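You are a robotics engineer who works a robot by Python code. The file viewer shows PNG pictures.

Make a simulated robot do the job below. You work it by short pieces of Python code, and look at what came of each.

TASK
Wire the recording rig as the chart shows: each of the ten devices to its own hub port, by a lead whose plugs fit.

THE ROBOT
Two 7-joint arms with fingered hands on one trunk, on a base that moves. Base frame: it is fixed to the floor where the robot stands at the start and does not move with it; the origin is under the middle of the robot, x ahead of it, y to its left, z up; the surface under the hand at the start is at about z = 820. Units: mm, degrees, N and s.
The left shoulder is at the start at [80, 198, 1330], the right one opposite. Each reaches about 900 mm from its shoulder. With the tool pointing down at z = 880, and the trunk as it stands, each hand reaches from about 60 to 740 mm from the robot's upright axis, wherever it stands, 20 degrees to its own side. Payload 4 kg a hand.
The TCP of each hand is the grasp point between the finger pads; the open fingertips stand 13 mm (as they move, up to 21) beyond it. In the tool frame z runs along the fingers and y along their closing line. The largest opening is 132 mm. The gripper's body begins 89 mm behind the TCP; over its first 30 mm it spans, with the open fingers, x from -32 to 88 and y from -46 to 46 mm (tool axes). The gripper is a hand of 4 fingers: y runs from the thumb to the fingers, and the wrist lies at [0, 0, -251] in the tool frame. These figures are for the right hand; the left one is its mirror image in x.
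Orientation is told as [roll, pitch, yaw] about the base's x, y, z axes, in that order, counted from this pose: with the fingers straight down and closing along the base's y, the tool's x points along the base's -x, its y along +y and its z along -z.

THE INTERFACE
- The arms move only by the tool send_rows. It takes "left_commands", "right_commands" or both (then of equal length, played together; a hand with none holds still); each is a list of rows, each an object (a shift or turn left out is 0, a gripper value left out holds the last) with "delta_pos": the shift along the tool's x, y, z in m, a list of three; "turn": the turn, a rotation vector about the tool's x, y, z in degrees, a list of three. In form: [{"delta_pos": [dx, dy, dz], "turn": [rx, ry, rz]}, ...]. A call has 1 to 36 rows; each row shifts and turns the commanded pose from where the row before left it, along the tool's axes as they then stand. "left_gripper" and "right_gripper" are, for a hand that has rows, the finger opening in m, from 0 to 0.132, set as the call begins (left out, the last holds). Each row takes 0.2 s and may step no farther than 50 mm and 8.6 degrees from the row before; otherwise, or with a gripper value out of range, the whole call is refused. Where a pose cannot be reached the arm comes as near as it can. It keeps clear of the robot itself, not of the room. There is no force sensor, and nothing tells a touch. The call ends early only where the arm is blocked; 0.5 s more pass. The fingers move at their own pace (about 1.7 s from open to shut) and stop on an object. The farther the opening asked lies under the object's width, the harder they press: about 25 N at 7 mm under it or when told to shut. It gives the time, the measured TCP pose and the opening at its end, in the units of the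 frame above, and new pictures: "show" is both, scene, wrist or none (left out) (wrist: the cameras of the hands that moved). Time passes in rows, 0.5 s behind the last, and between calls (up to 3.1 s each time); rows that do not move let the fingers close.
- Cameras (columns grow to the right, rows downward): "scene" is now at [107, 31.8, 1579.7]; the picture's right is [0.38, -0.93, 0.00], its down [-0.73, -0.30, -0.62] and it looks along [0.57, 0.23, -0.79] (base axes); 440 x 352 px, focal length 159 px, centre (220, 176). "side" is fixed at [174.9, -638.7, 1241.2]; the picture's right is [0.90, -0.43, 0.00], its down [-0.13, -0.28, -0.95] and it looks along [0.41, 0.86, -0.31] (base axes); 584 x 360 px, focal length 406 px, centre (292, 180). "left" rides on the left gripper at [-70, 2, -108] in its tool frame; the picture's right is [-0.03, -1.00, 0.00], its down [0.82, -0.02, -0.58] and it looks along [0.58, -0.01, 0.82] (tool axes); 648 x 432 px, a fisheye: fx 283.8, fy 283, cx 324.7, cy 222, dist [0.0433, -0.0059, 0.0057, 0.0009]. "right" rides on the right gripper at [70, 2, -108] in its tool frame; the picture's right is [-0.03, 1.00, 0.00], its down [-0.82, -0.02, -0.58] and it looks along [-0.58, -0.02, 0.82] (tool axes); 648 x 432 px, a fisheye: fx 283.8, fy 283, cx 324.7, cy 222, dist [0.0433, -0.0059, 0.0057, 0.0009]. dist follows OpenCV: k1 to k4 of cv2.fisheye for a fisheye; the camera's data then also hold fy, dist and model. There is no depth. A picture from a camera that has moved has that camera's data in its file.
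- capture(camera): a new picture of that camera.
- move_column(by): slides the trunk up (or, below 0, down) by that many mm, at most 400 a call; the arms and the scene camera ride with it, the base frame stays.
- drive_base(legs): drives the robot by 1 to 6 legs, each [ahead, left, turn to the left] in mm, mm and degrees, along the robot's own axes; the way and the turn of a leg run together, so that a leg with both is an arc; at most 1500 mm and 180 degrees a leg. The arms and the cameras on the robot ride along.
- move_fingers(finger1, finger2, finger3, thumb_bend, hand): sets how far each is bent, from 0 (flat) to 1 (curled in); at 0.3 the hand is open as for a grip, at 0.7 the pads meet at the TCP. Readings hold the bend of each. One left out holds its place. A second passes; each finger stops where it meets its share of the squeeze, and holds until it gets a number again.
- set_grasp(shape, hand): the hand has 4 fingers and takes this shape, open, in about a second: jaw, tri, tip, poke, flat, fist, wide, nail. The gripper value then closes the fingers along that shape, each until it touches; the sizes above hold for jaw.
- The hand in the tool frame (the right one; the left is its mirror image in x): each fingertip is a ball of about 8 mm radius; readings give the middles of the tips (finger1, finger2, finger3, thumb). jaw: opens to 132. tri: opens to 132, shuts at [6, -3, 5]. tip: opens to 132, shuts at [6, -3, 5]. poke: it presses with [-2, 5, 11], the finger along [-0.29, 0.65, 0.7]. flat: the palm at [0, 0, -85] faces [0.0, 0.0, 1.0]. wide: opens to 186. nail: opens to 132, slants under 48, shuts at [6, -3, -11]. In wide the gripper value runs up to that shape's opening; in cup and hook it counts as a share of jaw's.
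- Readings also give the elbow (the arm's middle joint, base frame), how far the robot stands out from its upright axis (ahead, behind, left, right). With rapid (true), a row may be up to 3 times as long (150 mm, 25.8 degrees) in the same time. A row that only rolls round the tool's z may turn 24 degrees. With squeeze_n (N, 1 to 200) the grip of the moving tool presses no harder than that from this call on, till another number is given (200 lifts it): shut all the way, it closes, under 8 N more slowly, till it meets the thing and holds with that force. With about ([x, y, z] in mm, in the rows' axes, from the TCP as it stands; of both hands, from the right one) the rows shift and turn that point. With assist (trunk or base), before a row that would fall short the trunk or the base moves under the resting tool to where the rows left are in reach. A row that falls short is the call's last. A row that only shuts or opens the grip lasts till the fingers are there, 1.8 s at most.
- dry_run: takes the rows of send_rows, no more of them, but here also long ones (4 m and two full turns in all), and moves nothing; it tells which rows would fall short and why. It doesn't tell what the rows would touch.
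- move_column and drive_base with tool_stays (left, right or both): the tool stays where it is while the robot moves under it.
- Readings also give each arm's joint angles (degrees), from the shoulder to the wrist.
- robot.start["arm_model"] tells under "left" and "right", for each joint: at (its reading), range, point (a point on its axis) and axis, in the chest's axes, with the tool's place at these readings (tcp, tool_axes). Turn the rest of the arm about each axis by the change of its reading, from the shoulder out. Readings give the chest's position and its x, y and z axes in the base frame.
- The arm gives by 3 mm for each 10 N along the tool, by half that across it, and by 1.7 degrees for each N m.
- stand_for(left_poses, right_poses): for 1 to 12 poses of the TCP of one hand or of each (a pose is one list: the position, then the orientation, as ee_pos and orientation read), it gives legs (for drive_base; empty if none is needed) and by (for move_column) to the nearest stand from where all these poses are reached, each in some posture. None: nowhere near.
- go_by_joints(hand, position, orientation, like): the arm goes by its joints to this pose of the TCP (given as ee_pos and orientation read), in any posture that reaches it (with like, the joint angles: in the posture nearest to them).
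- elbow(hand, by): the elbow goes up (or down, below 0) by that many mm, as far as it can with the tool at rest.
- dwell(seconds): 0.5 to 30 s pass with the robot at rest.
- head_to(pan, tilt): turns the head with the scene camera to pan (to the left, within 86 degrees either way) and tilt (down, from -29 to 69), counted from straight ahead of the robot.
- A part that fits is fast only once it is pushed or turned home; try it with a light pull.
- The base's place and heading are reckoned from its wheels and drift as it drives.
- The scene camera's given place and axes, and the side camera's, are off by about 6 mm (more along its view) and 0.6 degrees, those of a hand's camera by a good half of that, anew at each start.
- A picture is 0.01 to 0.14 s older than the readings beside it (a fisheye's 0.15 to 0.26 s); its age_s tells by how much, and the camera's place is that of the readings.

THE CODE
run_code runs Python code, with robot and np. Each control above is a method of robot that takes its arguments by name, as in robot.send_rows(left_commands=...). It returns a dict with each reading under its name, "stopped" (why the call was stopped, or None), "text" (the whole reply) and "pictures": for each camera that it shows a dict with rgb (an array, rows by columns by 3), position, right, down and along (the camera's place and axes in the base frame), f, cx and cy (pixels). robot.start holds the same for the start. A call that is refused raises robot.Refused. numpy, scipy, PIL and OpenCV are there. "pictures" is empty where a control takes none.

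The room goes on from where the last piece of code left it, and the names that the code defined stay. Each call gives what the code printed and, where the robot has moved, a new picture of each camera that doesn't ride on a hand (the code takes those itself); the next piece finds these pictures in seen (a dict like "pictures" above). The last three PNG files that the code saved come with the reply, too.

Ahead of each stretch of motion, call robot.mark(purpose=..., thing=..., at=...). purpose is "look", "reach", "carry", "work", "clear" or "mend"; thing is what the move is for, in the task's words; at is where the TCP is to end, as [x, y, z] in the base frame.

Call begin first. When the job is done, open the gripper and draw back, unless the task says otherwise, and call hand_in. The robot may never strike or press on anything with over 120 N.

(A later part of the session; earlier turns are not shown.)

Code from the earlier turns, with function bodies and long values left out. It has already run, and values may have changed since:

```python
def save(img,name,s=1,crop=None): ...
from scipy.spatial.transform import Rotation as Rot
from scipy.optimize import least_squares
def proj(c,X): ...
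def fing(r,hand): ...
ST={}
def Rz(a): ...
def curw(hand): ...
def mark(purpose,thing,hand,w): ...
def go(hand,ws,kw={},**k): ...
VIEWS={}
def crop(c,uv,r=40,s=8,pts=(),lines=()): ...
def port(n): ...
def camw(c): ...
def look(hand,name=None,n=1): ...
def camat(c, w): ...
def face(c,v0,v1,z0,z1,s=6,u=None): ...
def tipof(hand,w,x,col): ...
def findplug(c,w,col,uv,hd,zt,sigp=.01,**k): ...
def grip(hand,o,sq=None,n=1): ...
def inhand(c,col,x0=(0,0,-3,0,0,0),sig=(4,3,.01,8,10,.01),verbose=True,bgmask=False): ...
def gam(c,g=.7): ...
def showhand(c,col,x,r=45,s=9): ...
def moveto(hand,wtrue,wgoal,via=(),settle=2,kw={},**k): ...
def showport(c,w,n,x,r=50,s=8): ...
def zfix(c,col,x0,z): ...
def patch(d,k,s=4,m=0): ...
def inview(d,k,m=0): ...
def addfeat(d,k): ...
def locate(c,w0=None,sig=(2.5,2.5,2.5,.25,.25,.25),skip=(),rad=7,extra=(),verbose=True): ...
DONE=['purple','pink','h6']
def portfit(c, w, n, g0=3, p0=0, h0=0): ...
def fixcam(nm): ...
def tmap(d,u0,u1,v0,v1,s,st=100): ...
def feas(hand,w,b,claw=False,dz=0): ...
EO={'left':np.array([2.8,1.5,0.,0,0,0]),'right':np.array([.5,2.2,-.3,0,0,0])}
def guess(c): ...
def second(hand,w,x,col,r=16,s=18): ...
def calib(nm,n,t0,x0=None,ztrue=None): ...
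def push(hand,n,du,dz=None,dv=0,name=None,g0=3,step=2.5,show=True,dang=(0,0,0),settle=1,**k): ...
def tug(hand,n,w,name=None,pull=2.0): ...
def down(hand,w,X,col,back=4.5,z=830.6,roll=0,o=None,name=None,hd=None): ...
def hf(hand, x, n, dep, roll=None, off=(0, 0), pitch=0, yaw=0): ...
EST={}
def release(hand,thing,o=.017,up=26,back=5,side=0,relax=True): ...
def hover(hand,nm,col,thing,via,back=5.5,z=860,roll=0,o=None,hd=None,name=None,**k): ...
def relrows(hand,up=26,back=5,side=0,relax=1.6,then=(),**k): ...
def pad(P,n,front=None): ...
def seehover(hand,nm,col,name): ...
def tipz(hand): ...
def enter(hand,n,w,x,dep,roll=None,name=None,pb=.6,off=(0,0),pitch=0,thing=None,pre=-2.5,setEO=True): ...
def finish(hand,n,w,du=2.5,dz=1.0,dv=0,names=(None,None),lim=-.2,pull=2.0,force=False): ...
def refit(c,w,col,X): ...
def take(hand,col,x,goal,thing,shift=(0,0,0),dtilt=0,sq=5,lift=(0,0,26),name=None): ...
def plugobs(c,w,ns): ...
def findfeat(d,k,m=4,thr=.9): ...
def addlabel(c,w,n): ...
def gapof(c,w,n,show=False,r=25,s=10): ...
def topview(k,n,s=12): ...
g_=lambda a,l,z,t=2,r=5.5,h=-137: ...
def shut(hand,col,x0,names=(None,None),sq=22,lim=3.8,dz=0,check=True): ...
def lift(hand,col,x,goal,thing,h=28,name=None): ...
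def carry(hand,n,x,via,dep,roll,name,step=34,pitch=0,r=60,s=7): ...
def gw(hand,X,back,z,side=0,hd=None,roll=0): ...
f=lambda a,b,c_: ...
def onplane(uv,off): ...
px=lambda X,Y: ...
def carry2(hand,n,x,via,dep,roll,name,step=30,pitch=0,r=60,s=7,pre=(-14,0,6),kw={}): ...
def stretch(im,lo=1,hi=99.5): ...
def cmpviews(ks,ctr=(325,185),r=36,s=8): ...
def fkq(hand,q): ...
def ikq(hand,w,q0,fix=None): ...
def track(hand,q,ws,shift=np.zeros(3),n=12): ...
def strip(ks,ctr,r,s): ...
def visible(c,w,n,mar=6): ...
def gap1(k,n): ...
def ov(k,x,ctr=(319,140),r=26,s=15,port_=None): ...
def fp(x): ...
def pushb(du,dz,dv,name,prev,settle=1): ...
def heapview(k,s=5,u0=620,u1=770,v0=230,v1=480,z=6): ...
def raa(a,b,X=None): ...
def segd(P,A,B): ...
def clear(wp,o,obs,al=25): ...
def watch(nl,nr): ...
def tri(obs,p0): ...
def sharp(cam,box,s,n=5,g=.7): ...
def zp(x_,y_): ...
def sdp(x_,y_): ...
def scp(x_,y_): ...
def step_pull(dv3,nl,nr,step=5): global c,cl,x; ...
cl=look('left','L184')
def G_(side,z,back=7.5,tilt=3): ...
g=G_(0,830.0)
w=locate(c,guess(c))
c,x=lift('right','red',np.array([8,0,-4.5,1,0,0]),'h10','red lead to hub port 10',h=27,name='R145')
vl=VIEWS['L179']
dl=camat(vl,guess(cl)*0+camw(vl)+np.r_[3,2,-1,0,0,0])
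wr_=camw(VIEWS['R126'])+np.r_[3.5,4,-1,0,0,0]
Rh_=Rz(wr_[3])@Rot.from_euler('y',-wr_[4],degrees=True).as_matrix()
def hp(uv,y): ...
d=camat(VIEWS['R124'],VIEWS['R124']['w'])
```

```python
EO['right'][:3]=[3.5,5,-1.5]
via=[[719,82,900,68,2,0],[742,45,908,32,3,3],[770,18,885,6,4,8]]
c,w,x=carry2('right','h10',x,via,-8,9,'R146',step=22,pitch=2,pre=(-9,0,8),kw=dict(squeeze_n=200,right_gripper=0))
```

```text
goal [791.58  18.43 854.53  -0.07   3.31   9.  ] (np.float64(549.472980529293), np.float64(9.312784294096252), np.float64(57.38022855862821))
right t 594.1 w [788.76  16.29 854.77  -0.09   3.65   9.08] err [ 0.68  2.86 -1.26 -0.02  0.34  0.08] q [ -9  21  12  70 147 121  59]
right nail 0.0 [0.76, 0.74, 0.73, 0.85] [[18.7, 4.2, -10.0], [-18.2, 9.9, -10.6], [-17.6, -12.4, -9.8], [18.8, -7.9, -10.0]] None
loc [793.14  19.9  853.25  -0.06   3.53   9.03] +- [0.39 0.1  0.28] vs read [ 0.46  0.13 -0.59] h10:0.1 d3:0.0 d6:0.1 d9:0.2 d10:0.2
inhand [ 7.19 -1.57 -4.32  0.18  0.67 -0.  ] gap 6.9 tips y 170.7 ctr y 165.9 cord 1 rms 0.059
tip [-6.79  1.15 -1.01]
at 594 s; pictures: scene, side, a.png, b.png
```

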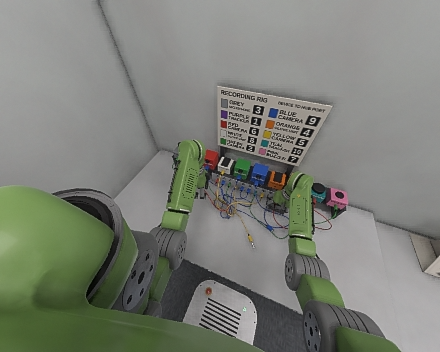

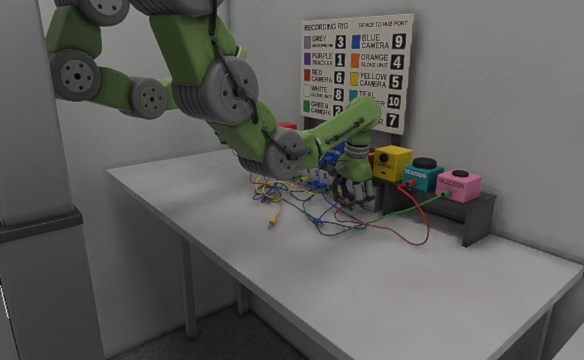

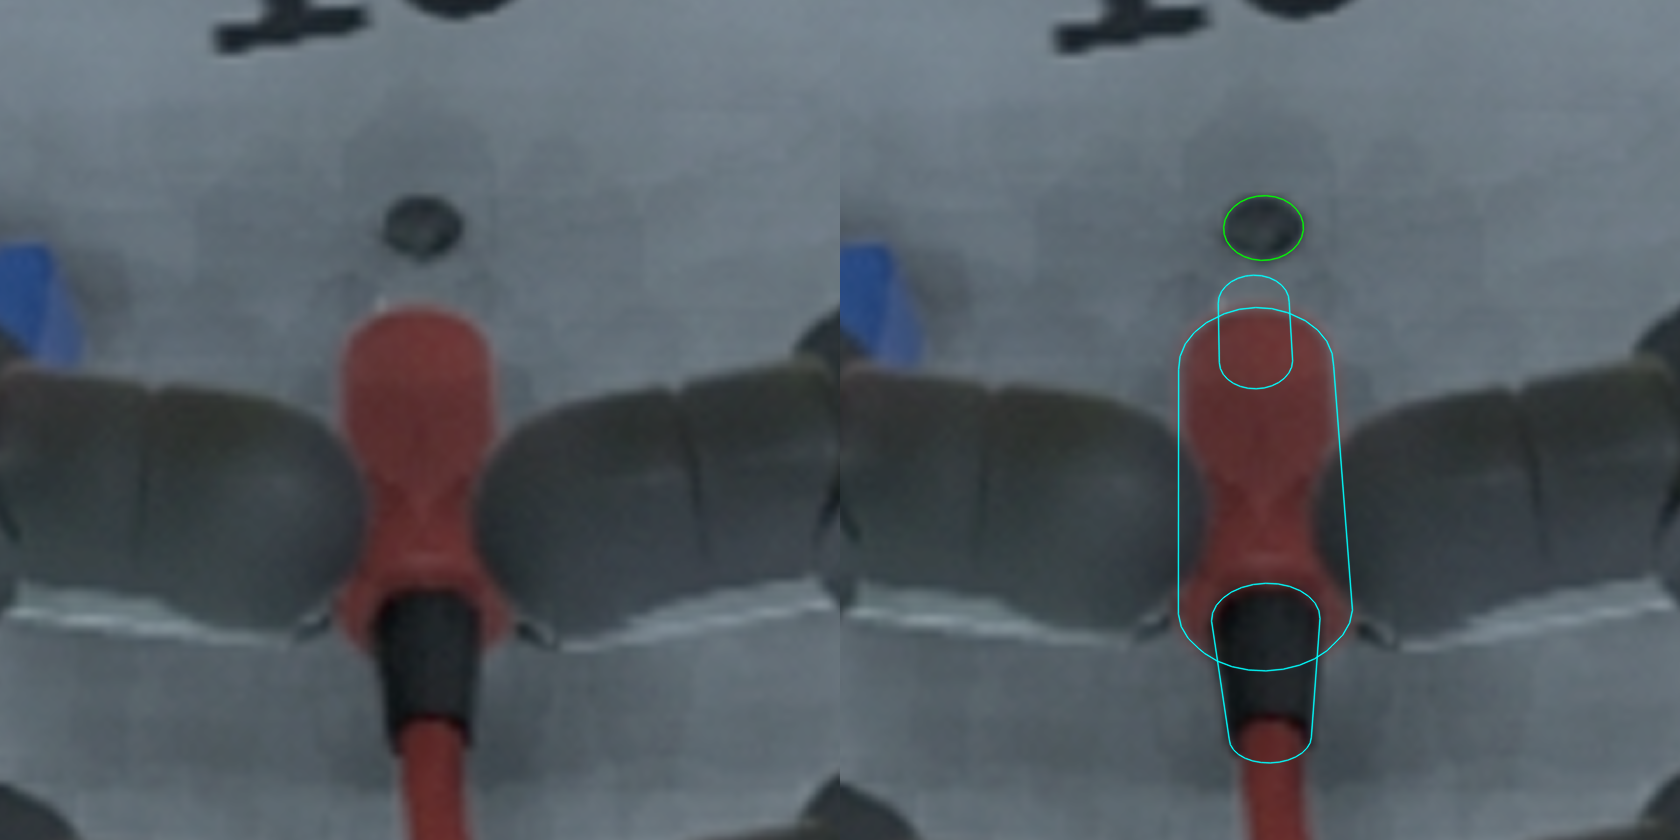

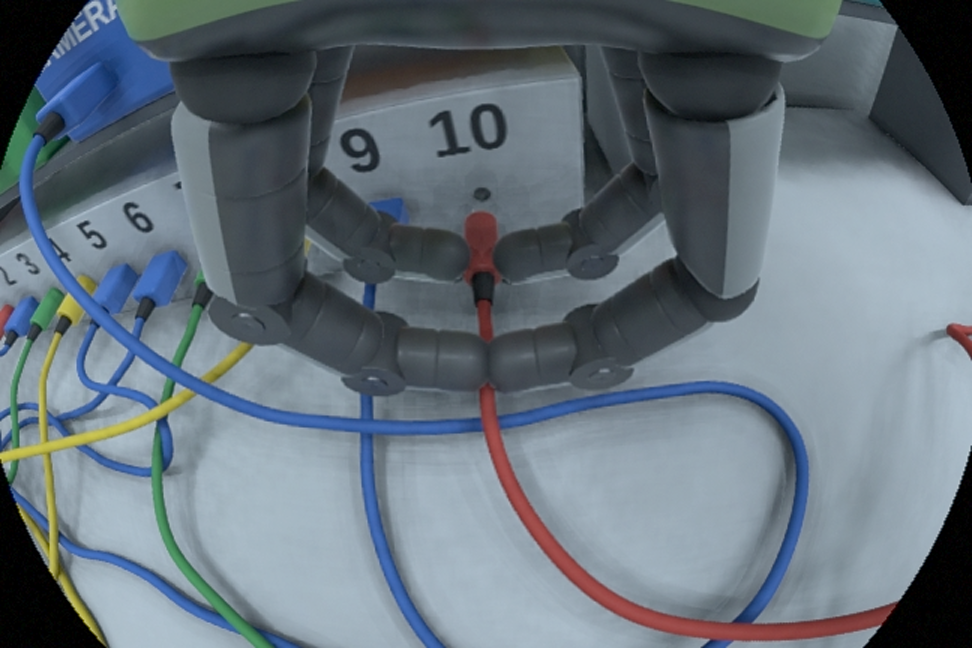

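```python
xt=x+[.3,0,-.4,0,0,0]
go('right',[curw('right')+[5,0.2,1.9,0,0,0]],step=3,kw=dict(settle=2))
c=look('right','R147');w=locate(c,guess(c),skip=['h10']);print('tip',tipof('right',w,xt,'red')-port('h10'))
save(showport(c,w,'h10',xt,45,9),'a.png')
```

```text
right t 595.2 w [794.83  14.61 856.17  -0.09   3.65   9.08] err [ 1.75  0.98 -1.76 -0.02  0.34  0.08] q [ -9  22  12  70 147 121  59]
loc [797.2   18.72 855.42  -0.06   3.47   9.  ] +- [0.67 0.17 0.39] vs read [-0.62 -0.42 -0.  ] d6:0.0 d10:0.0
tip [-2.42  0.03  0.74]
at 595 s; pictures: scene, side, a.png
```

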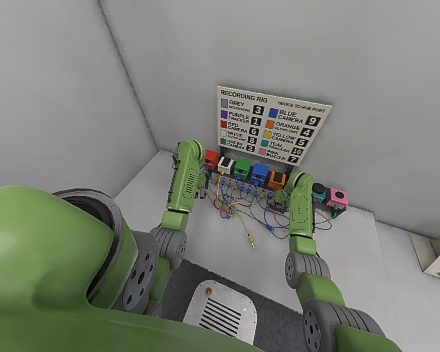

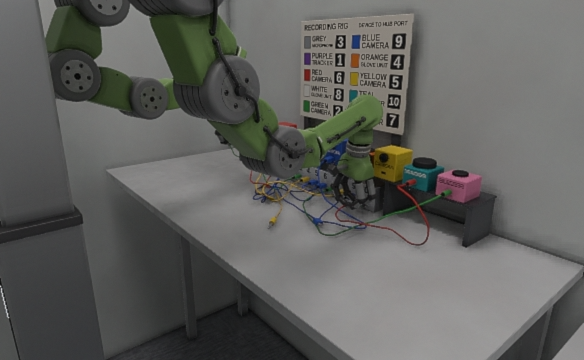

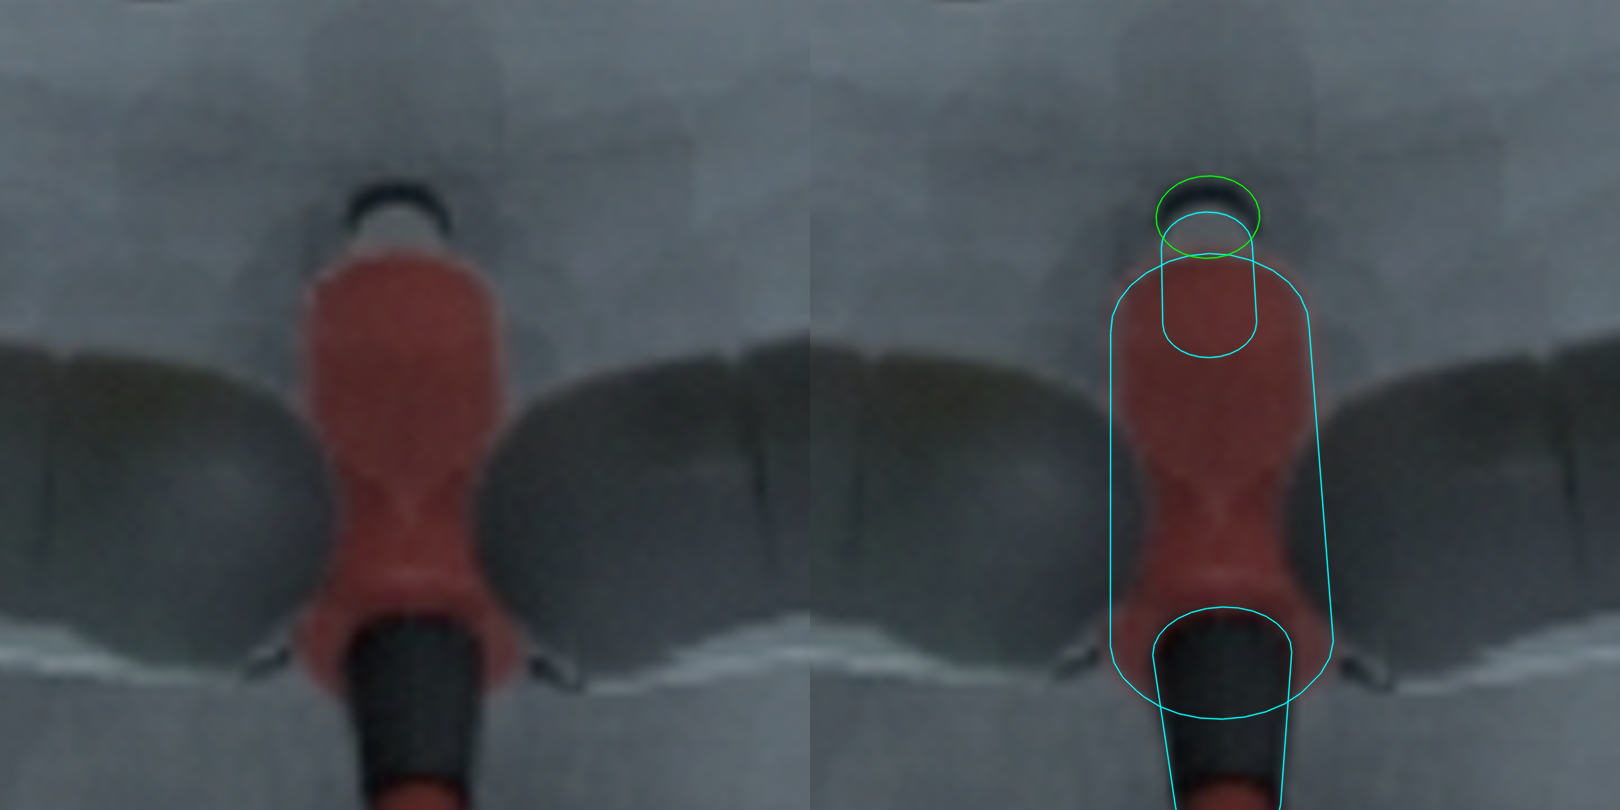

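```python
EO['right'][:3]=(w-curw('right'))[:3]+[.6,0,0];print(EO['right'])
mark('work','red lead into hub port 10','right',w+[11,0,0,0,0,0])
w0=curw('right');go('right',[w0+[1.5,0,-.6,0,0,0],w0+[8,0,.2,0,0,0]],step=2.5,kw=dict(settle=1))
c=look('right','R148');w=locate(c,guess(c),skip=['h10']);print('tip',tipof('right',w,xt,'red')-port('h10'),'give',(w-curw('right')-EO['right'])[:3])
X=portfit(c,w,'h10',3);save(showport(c,w,'h10',xt,45,9),'a.png');save(gam(c)['rgb'],'b.png',1.5)
```

```text
[ 4.72  5.09 -2.52  0.    0.    0.  ]
right t 596.5 w [799.95  14.35 855.81  -0.03   3.44   8.98] err [-1.13  0.72 -2.32  0.04  0.13 -0.02] q [ -9  23  11  68 148 120  60]
loc [802.3   18.97 855.11  -0.04   3.41   9.04] +- [0.67 0.17 0.39] vs read [-3.2  -0.14  0.72] d10:0.0 d6:0.0
tip [2.67 0.3  0.41] give [-3.5   0.25 -0.51]
h10 gap 5.5 off [0.02 0.04] yaw,pitch,roll [-0.7  2.7  0. ]
at 597 s; pictures: scene, side, a.png, b.png
```

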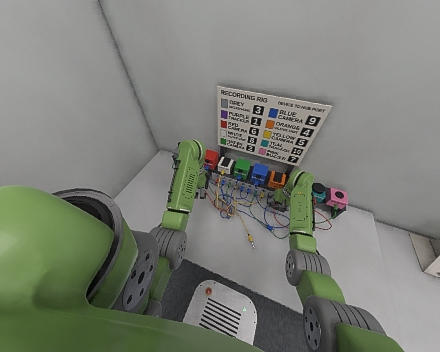

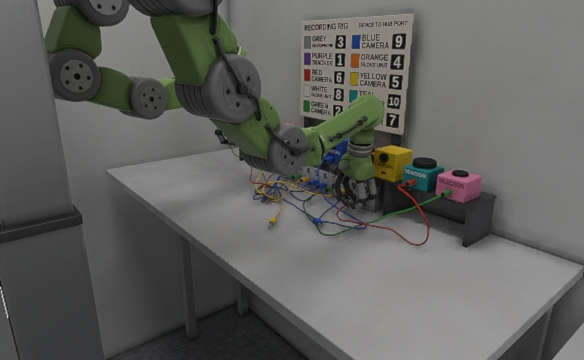

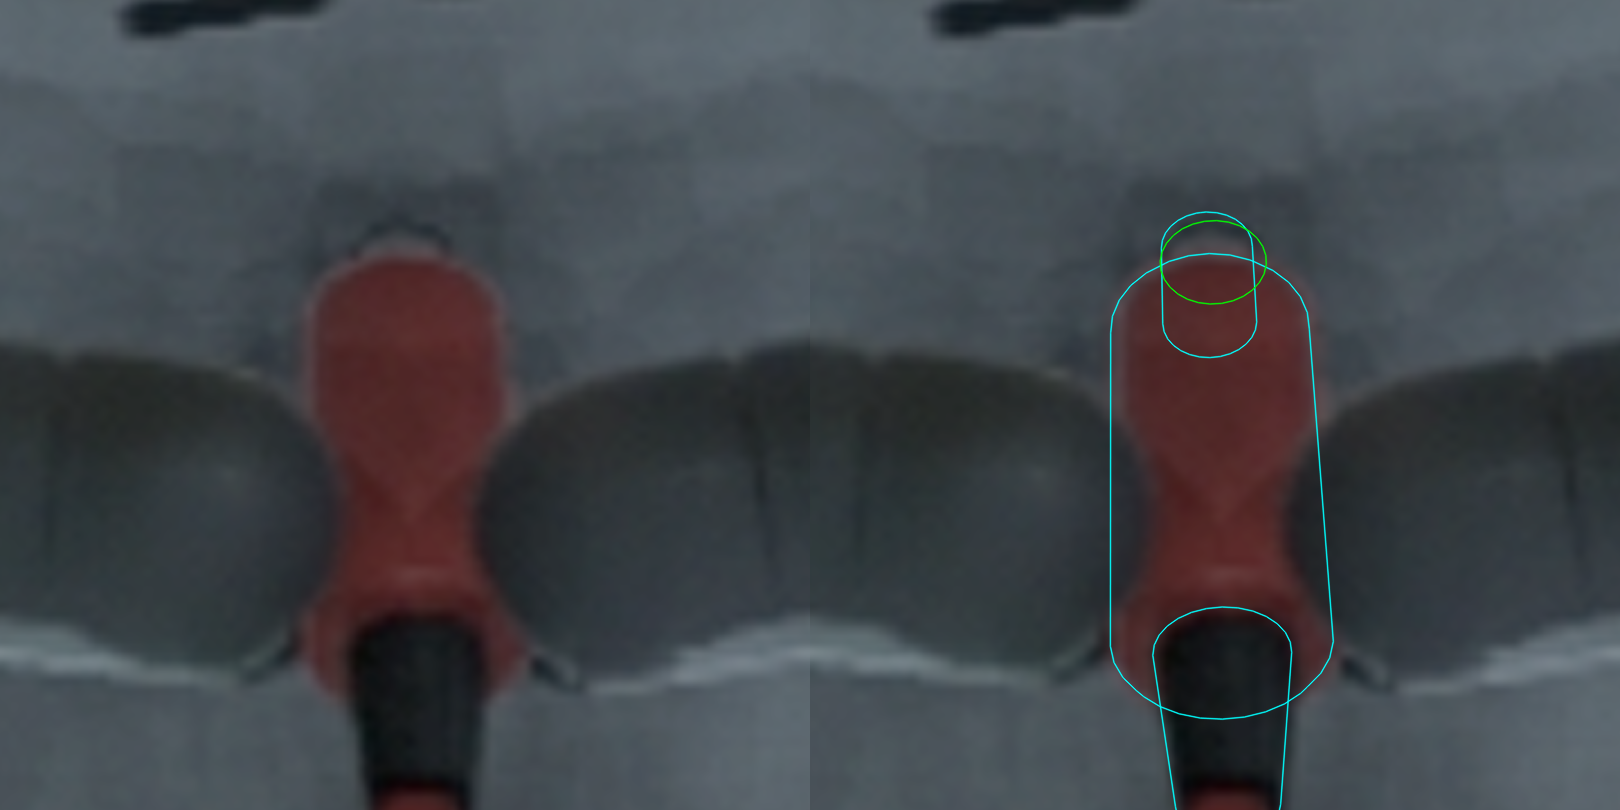

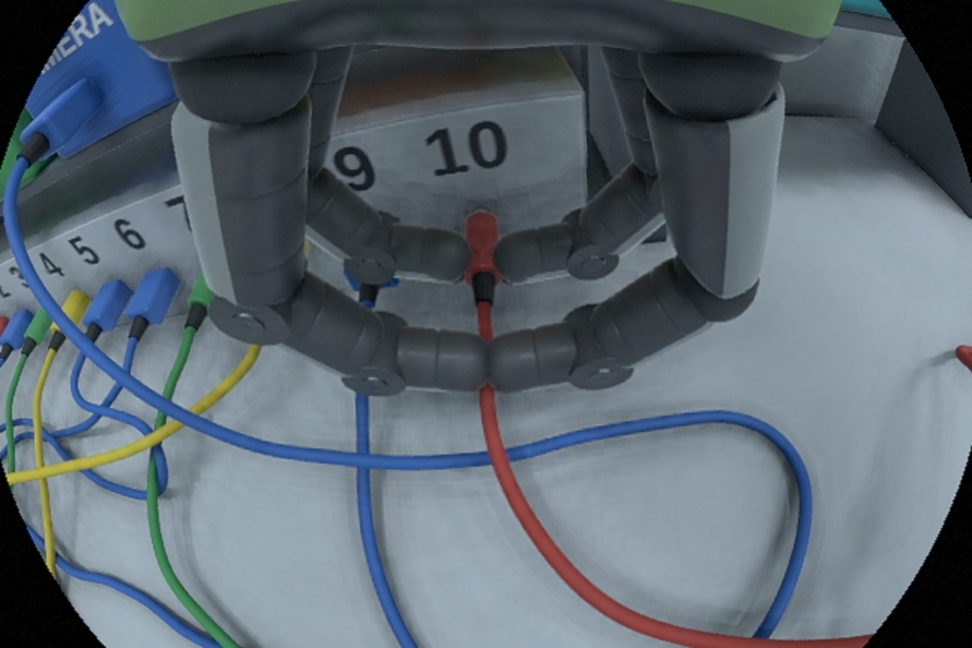

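```python
c,w,X=push('right','h10',6.5,dz=1.6,dv=0,name='R149',g0=0,dang=(0,1.5,0))
save(cmpviews(['R148','R149'],(319,165),40,9),'b.png')
```

```text
right t 597.6 w [805.67  14.71 856.52   0.     4.15   9.18] err [-1.92  1.08 -3.22  0.07 -0.66  0.18] q [ -8  24  11  67 148 118  60]
h10 gap 1.1 off [-0.03  0.01] yaw,pitch,roll [-0.5  2.2 -0. ]
w [807.21  18.93 855.12   0.01   4.18   9.06] give [-5.1  0.2 -2.1] ['d4', 'd6', 'd7', 'd10'] [  9.9 -12.4]
at 598 s; pictures: scene, side, a.png, b.png
```

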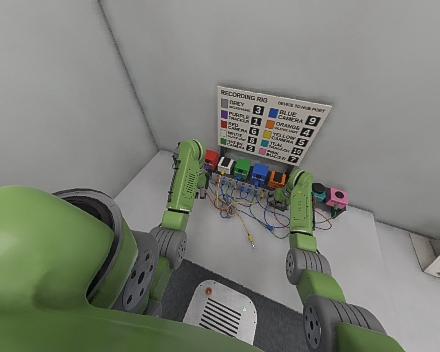

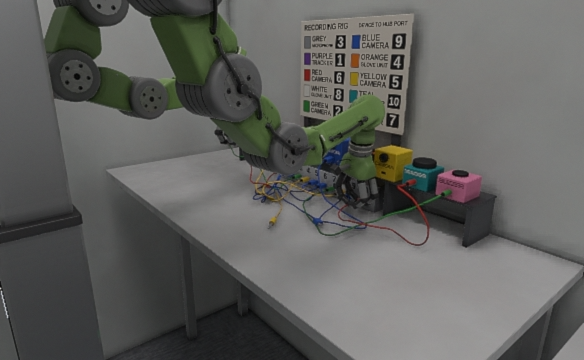

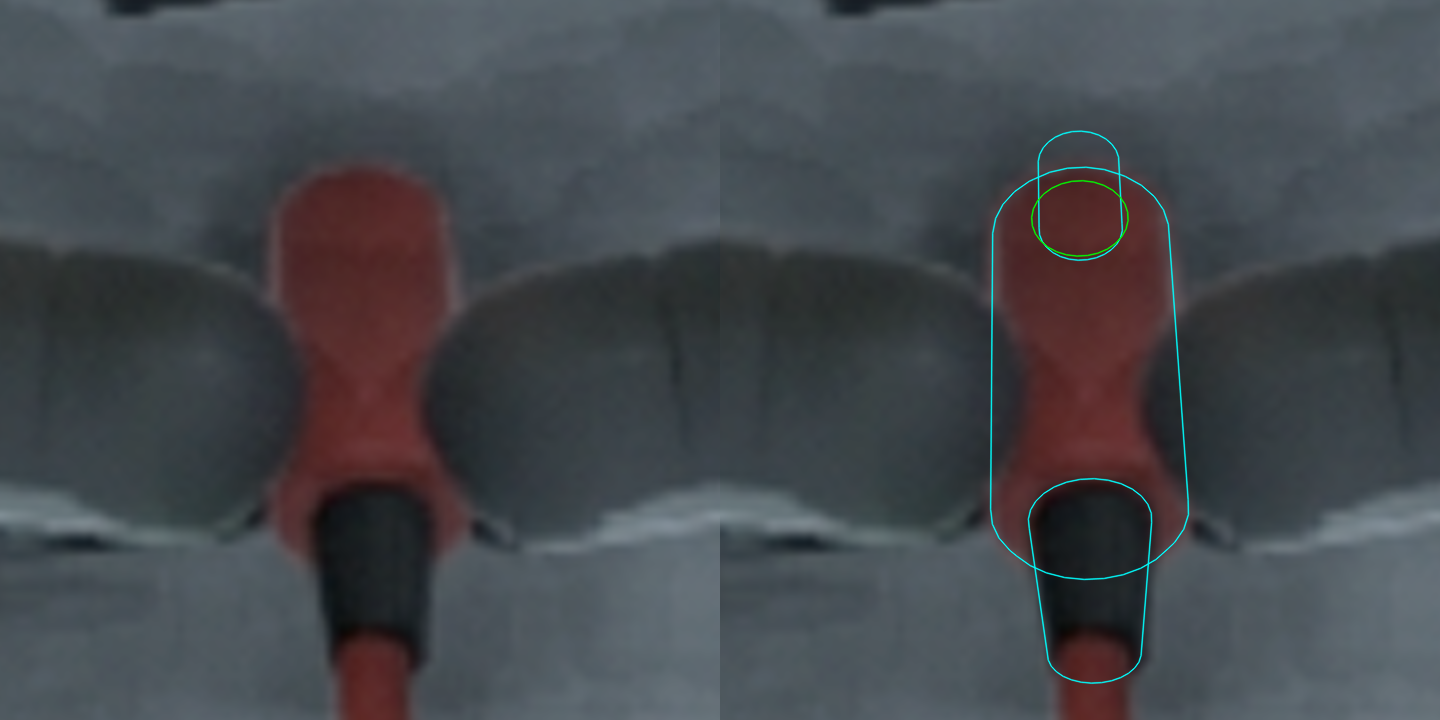

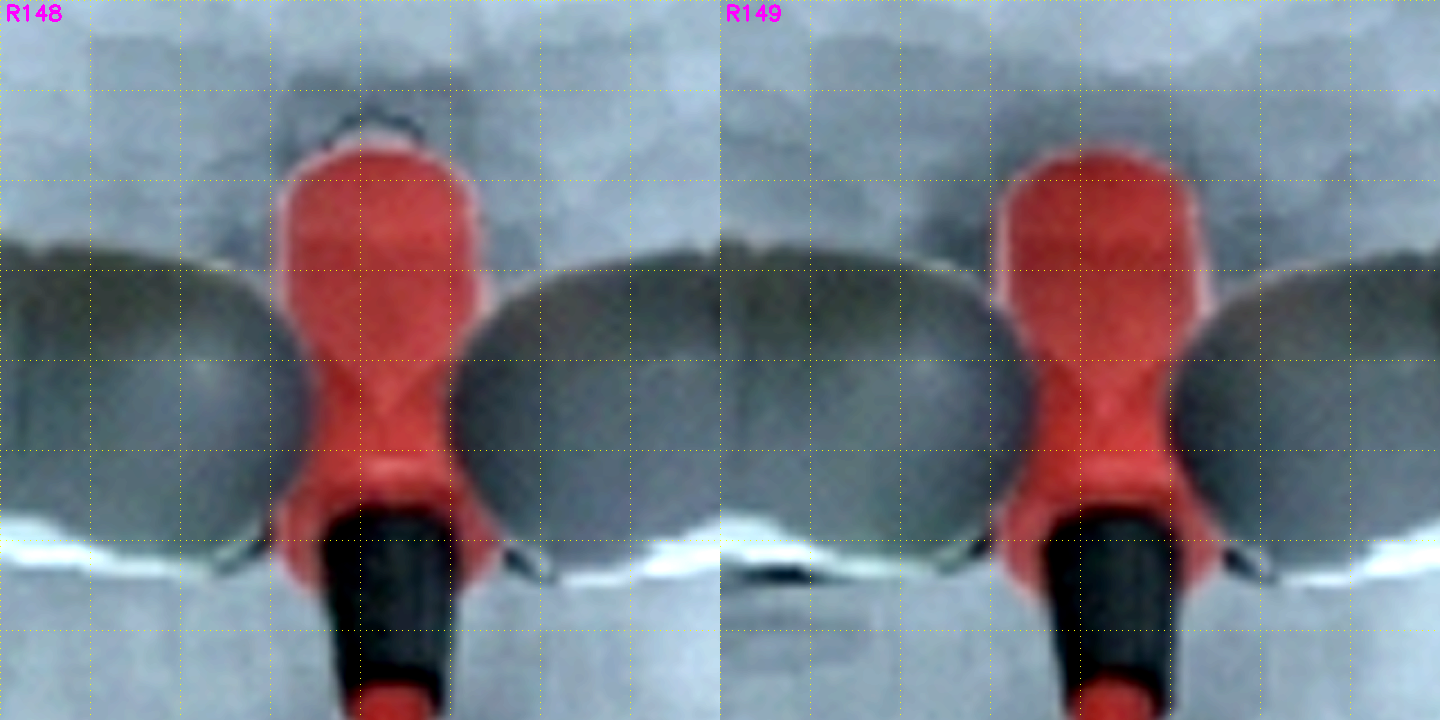

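```python
c,w,X=finish('right','h10',w,du=2.5,dz=1.0,names=('R150','R151'),pull=2.0)
save(cmpviews([k for k in ['R149','R150','R151'] if k in VIEWS],(319,165),36,8),'b.png')
```

```text
right t 598.5 w [805.74  14.65 856.75  -0.19   4.25   9.08] err [-4.35  1.02 -3.98 -0.12 -0.56  0.08] q [ -8  24  10  67 148 118  61]
h10 gap -0.1 off [-0.    0.01] yaw,pitch,roll [-0.5  1.4 -0. ]
w [808.42  19.06 855.38  -0.08   4.13   9.08] give [-6.4  0.3 -2.8] ['d4', 'd6', 'd7', 'd10'] [  9.9 -12.4]
advanced [1.21 0.13 0.26]
at 598 s; pictures: scene, side, a.png, b.png
```

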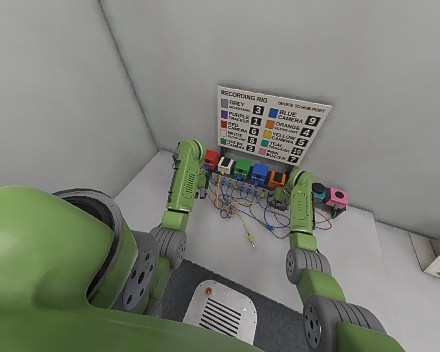

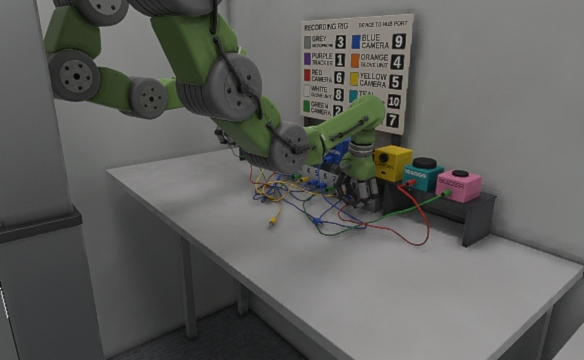

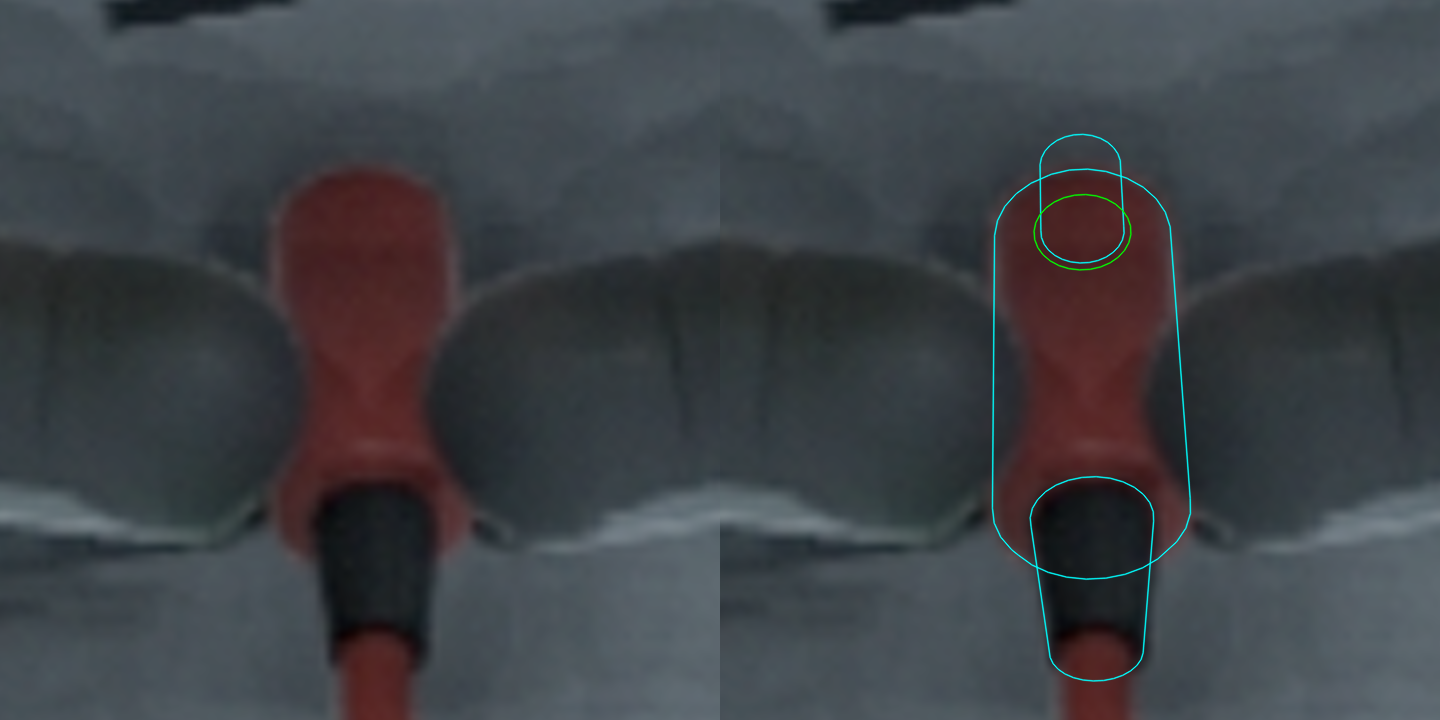

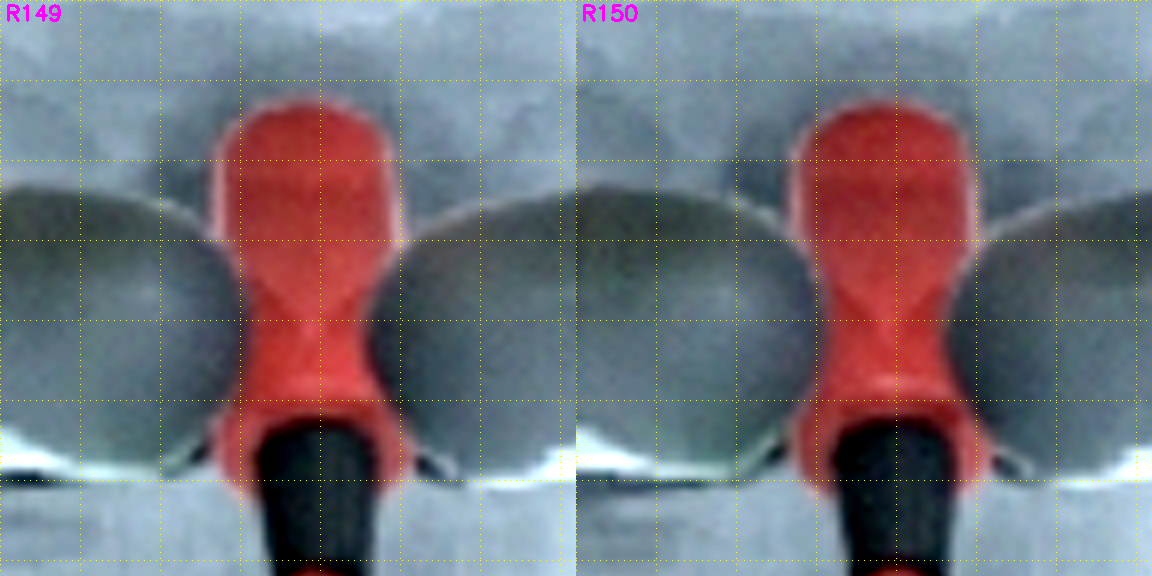

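```python
c,w,X=finish('right','h10',w,du=1.8,dz=.6,names=('R151','R152'),pull=2.0,force=True)
save(cmpviews([k for k in ['R150','R151','R152'] if k in VIEWS],(319,165),36,8),'b.png')
```

```text
right t 598.9 w [807.36  14.85 856.52  -0.2    4.15   9.18] err [-4.53  1.22 -4.82 -0.13 -0.66  0.18] q [ -8  25  10  66 148 118  61]
h10 gap -0.4 off [0.07 0.  ] yaw,pitch,roll [-0.3 -0.1 -0. ]
w [809.15  19.18 855.89  -0.13   4.08   9.09] give [-7.5  0.5 -2.9] ['d4', 'd6', 'd7', 'd10'] [  9.9 -12.4]
advanced [0.73 0.12 0.51]
right t 599.9 w [807.06  14.6  856.59   0.01   4.76   9.27] err [ 4.63  0.97 -1.02  0.07 -0.05  0.27] q [ -8  23  11  68 148 118  60]
h10 gap -0.4 off [0.03 0.01] yaw,pitch,roll [0.  0.1 0. ]
tug: hand moved [-0.12 -0.21  0.05] give [1.9 0.2 0.8]
at 600 s; pictures: scene, side, a.png, b.png
```

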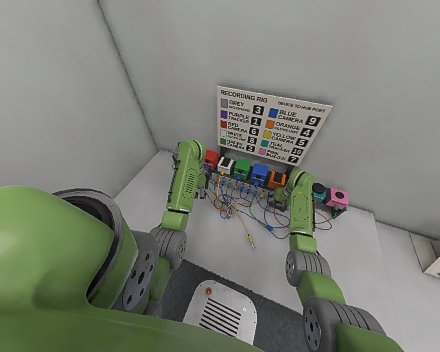

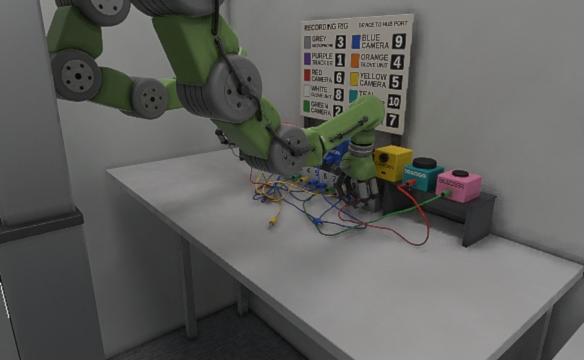

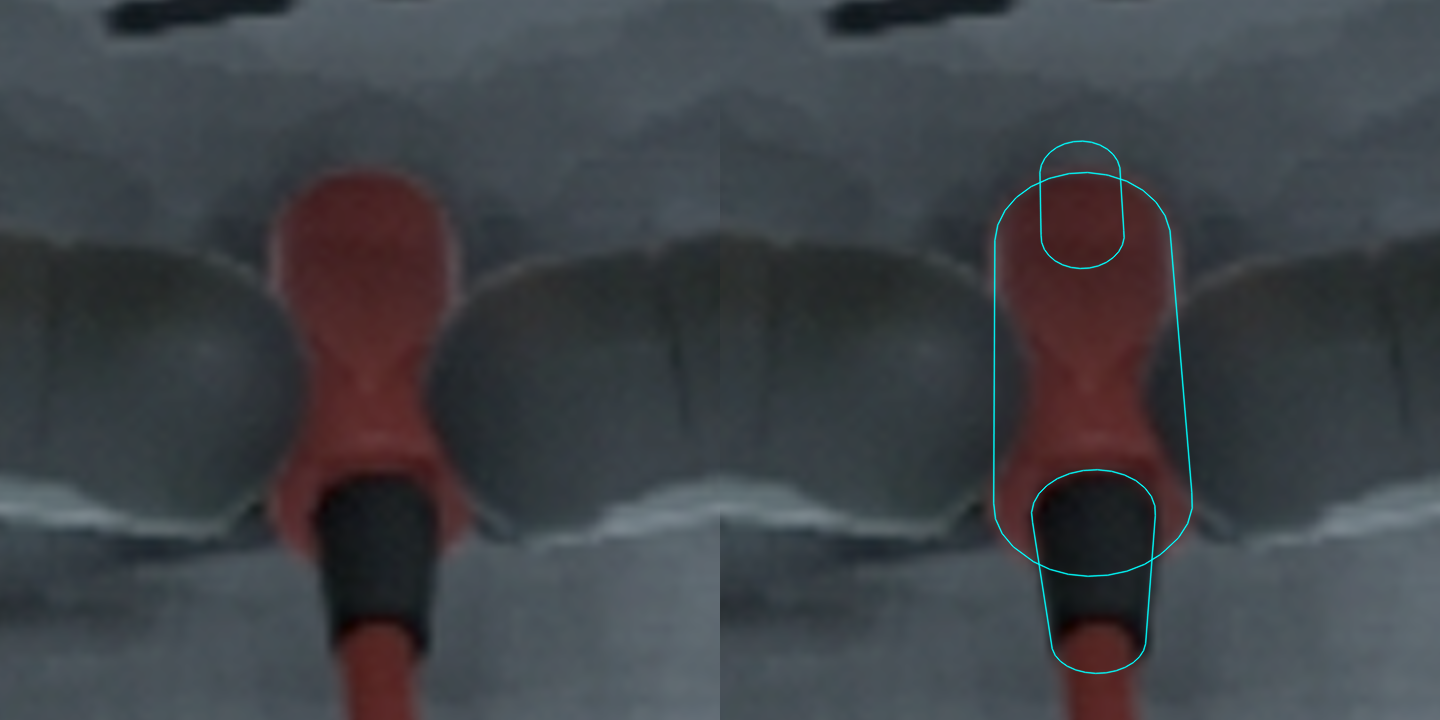

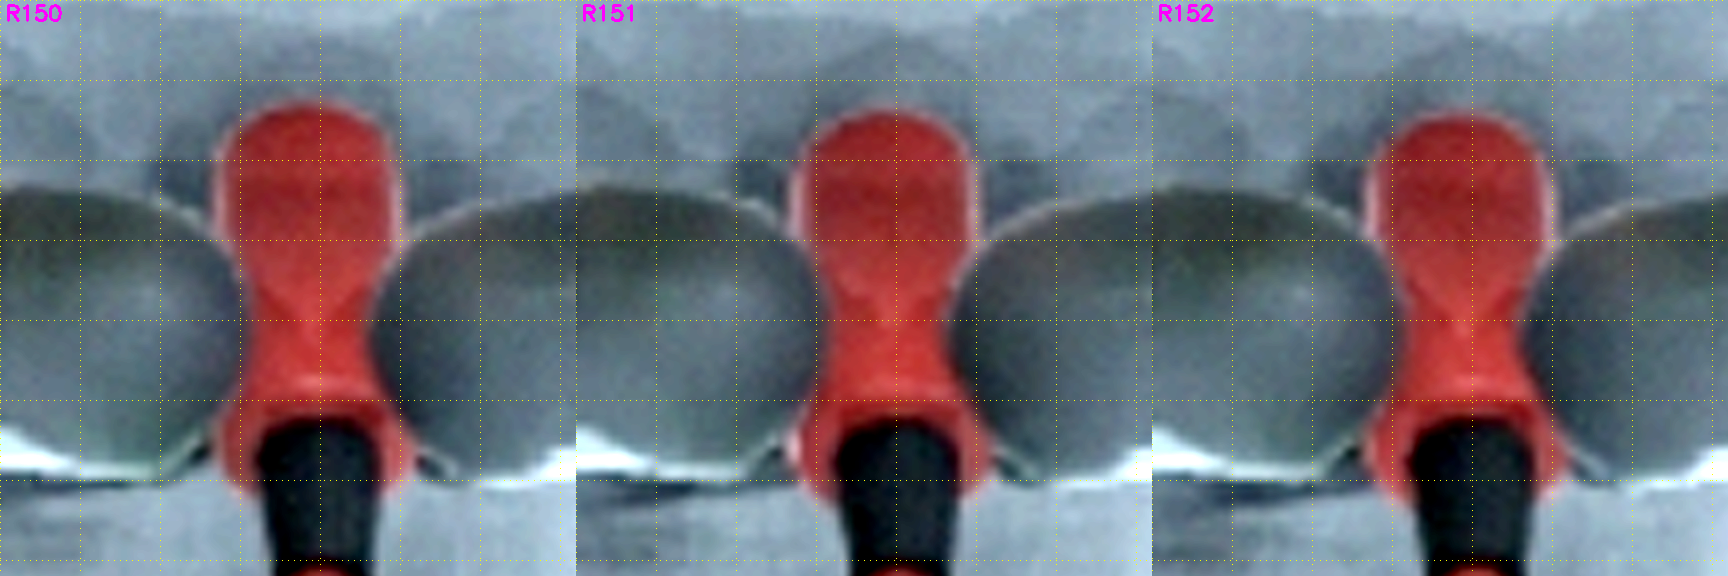

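```python
DONE.add('h10') if isinstance(DONE,set) else DONE.append('h10')
v=VIEWS['R142'];d=camat(v,v['w']);Xq=findplug(v,v['w'],'blue',(264,394),-106,821,sigp=5);Xq=refit(v,v['w'],'blue',Xq);EST['BB2']=Xq
Xy=findplug(v,v['w'],'yellow',(131,298),-140,820.5);EST['YA1']=Xy
save(stretch(tmap(d,600,730,-40,120,8,20)),'a.png')
cl=look('left','L185');wl_=locate(cl,guess(cl));save(gam(cl)['rgb'],'b.png',2)
save(sharp('scene',(215,175,345,265),9),'c.png')
for hd_ in (-106,-100):
    track('right',ST['right_joint angles'],[[730,18,930,-10,2,0],[Xq[0],Xq[1],880,hd_,2,0],[Xq[0],Xq[1],830,hd_,2,0]])
```

```text
plug [ 662.54   18.21  826.   -104.3     2.3     0.  ] +- [0.03 0.04 0.01 0.19 0.78 0.01] rms 0.143
plug [ 663.62   17.72  830.26 -103.54    2.3     0.  ] +- [0.05 0.04 0.27 0.13 0.01 0.01] rms 0.163
plug [ 575.4    92.62  827.5  -142.16    0.      0.  ] +- [0.05 0.05 0.01 0.23 0.01 0.01] rms 0.098
loc [656.56 348.05 970.66 -75.     3.21  -0.14] +- [1.09 0.55 0.8 ] vs read [-1.88  0.91 -0.03] d6:0.1 tredR:0.0
    [730  18 930 -10   2   0] [-16.   7.  33.  76. 114. 154.  50.] [  97. -193. -166.]
    [ 664.   18.  880. -106.    2.    0.] [-20.  12.  10.  93. 112. 155. 149.] [ 109. -188. -164.]
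    [ 664.   18.  830. -106.    2.    0.] [-20.  14.   2.  91. 126. 137. 163.] [ 114. -186. -163.]
    [730  18 930 -10   2   0] [-16.   7.  33.  76. 114. 154.  50.] [  97. -193. -166.]
    [ 664.   18.  880. -100.    2.    0.] [-20.  11.  11.  93. 112. 155. 143.] [ 107. -189. -165.]
    [ 664.   18.  830. -100.    2.    0.] [-20.  13.   2.  91. 126. 137. 158.] [ 112. -187. -164.]
at 600 s; pictures: a.png, b.png, c.png
```

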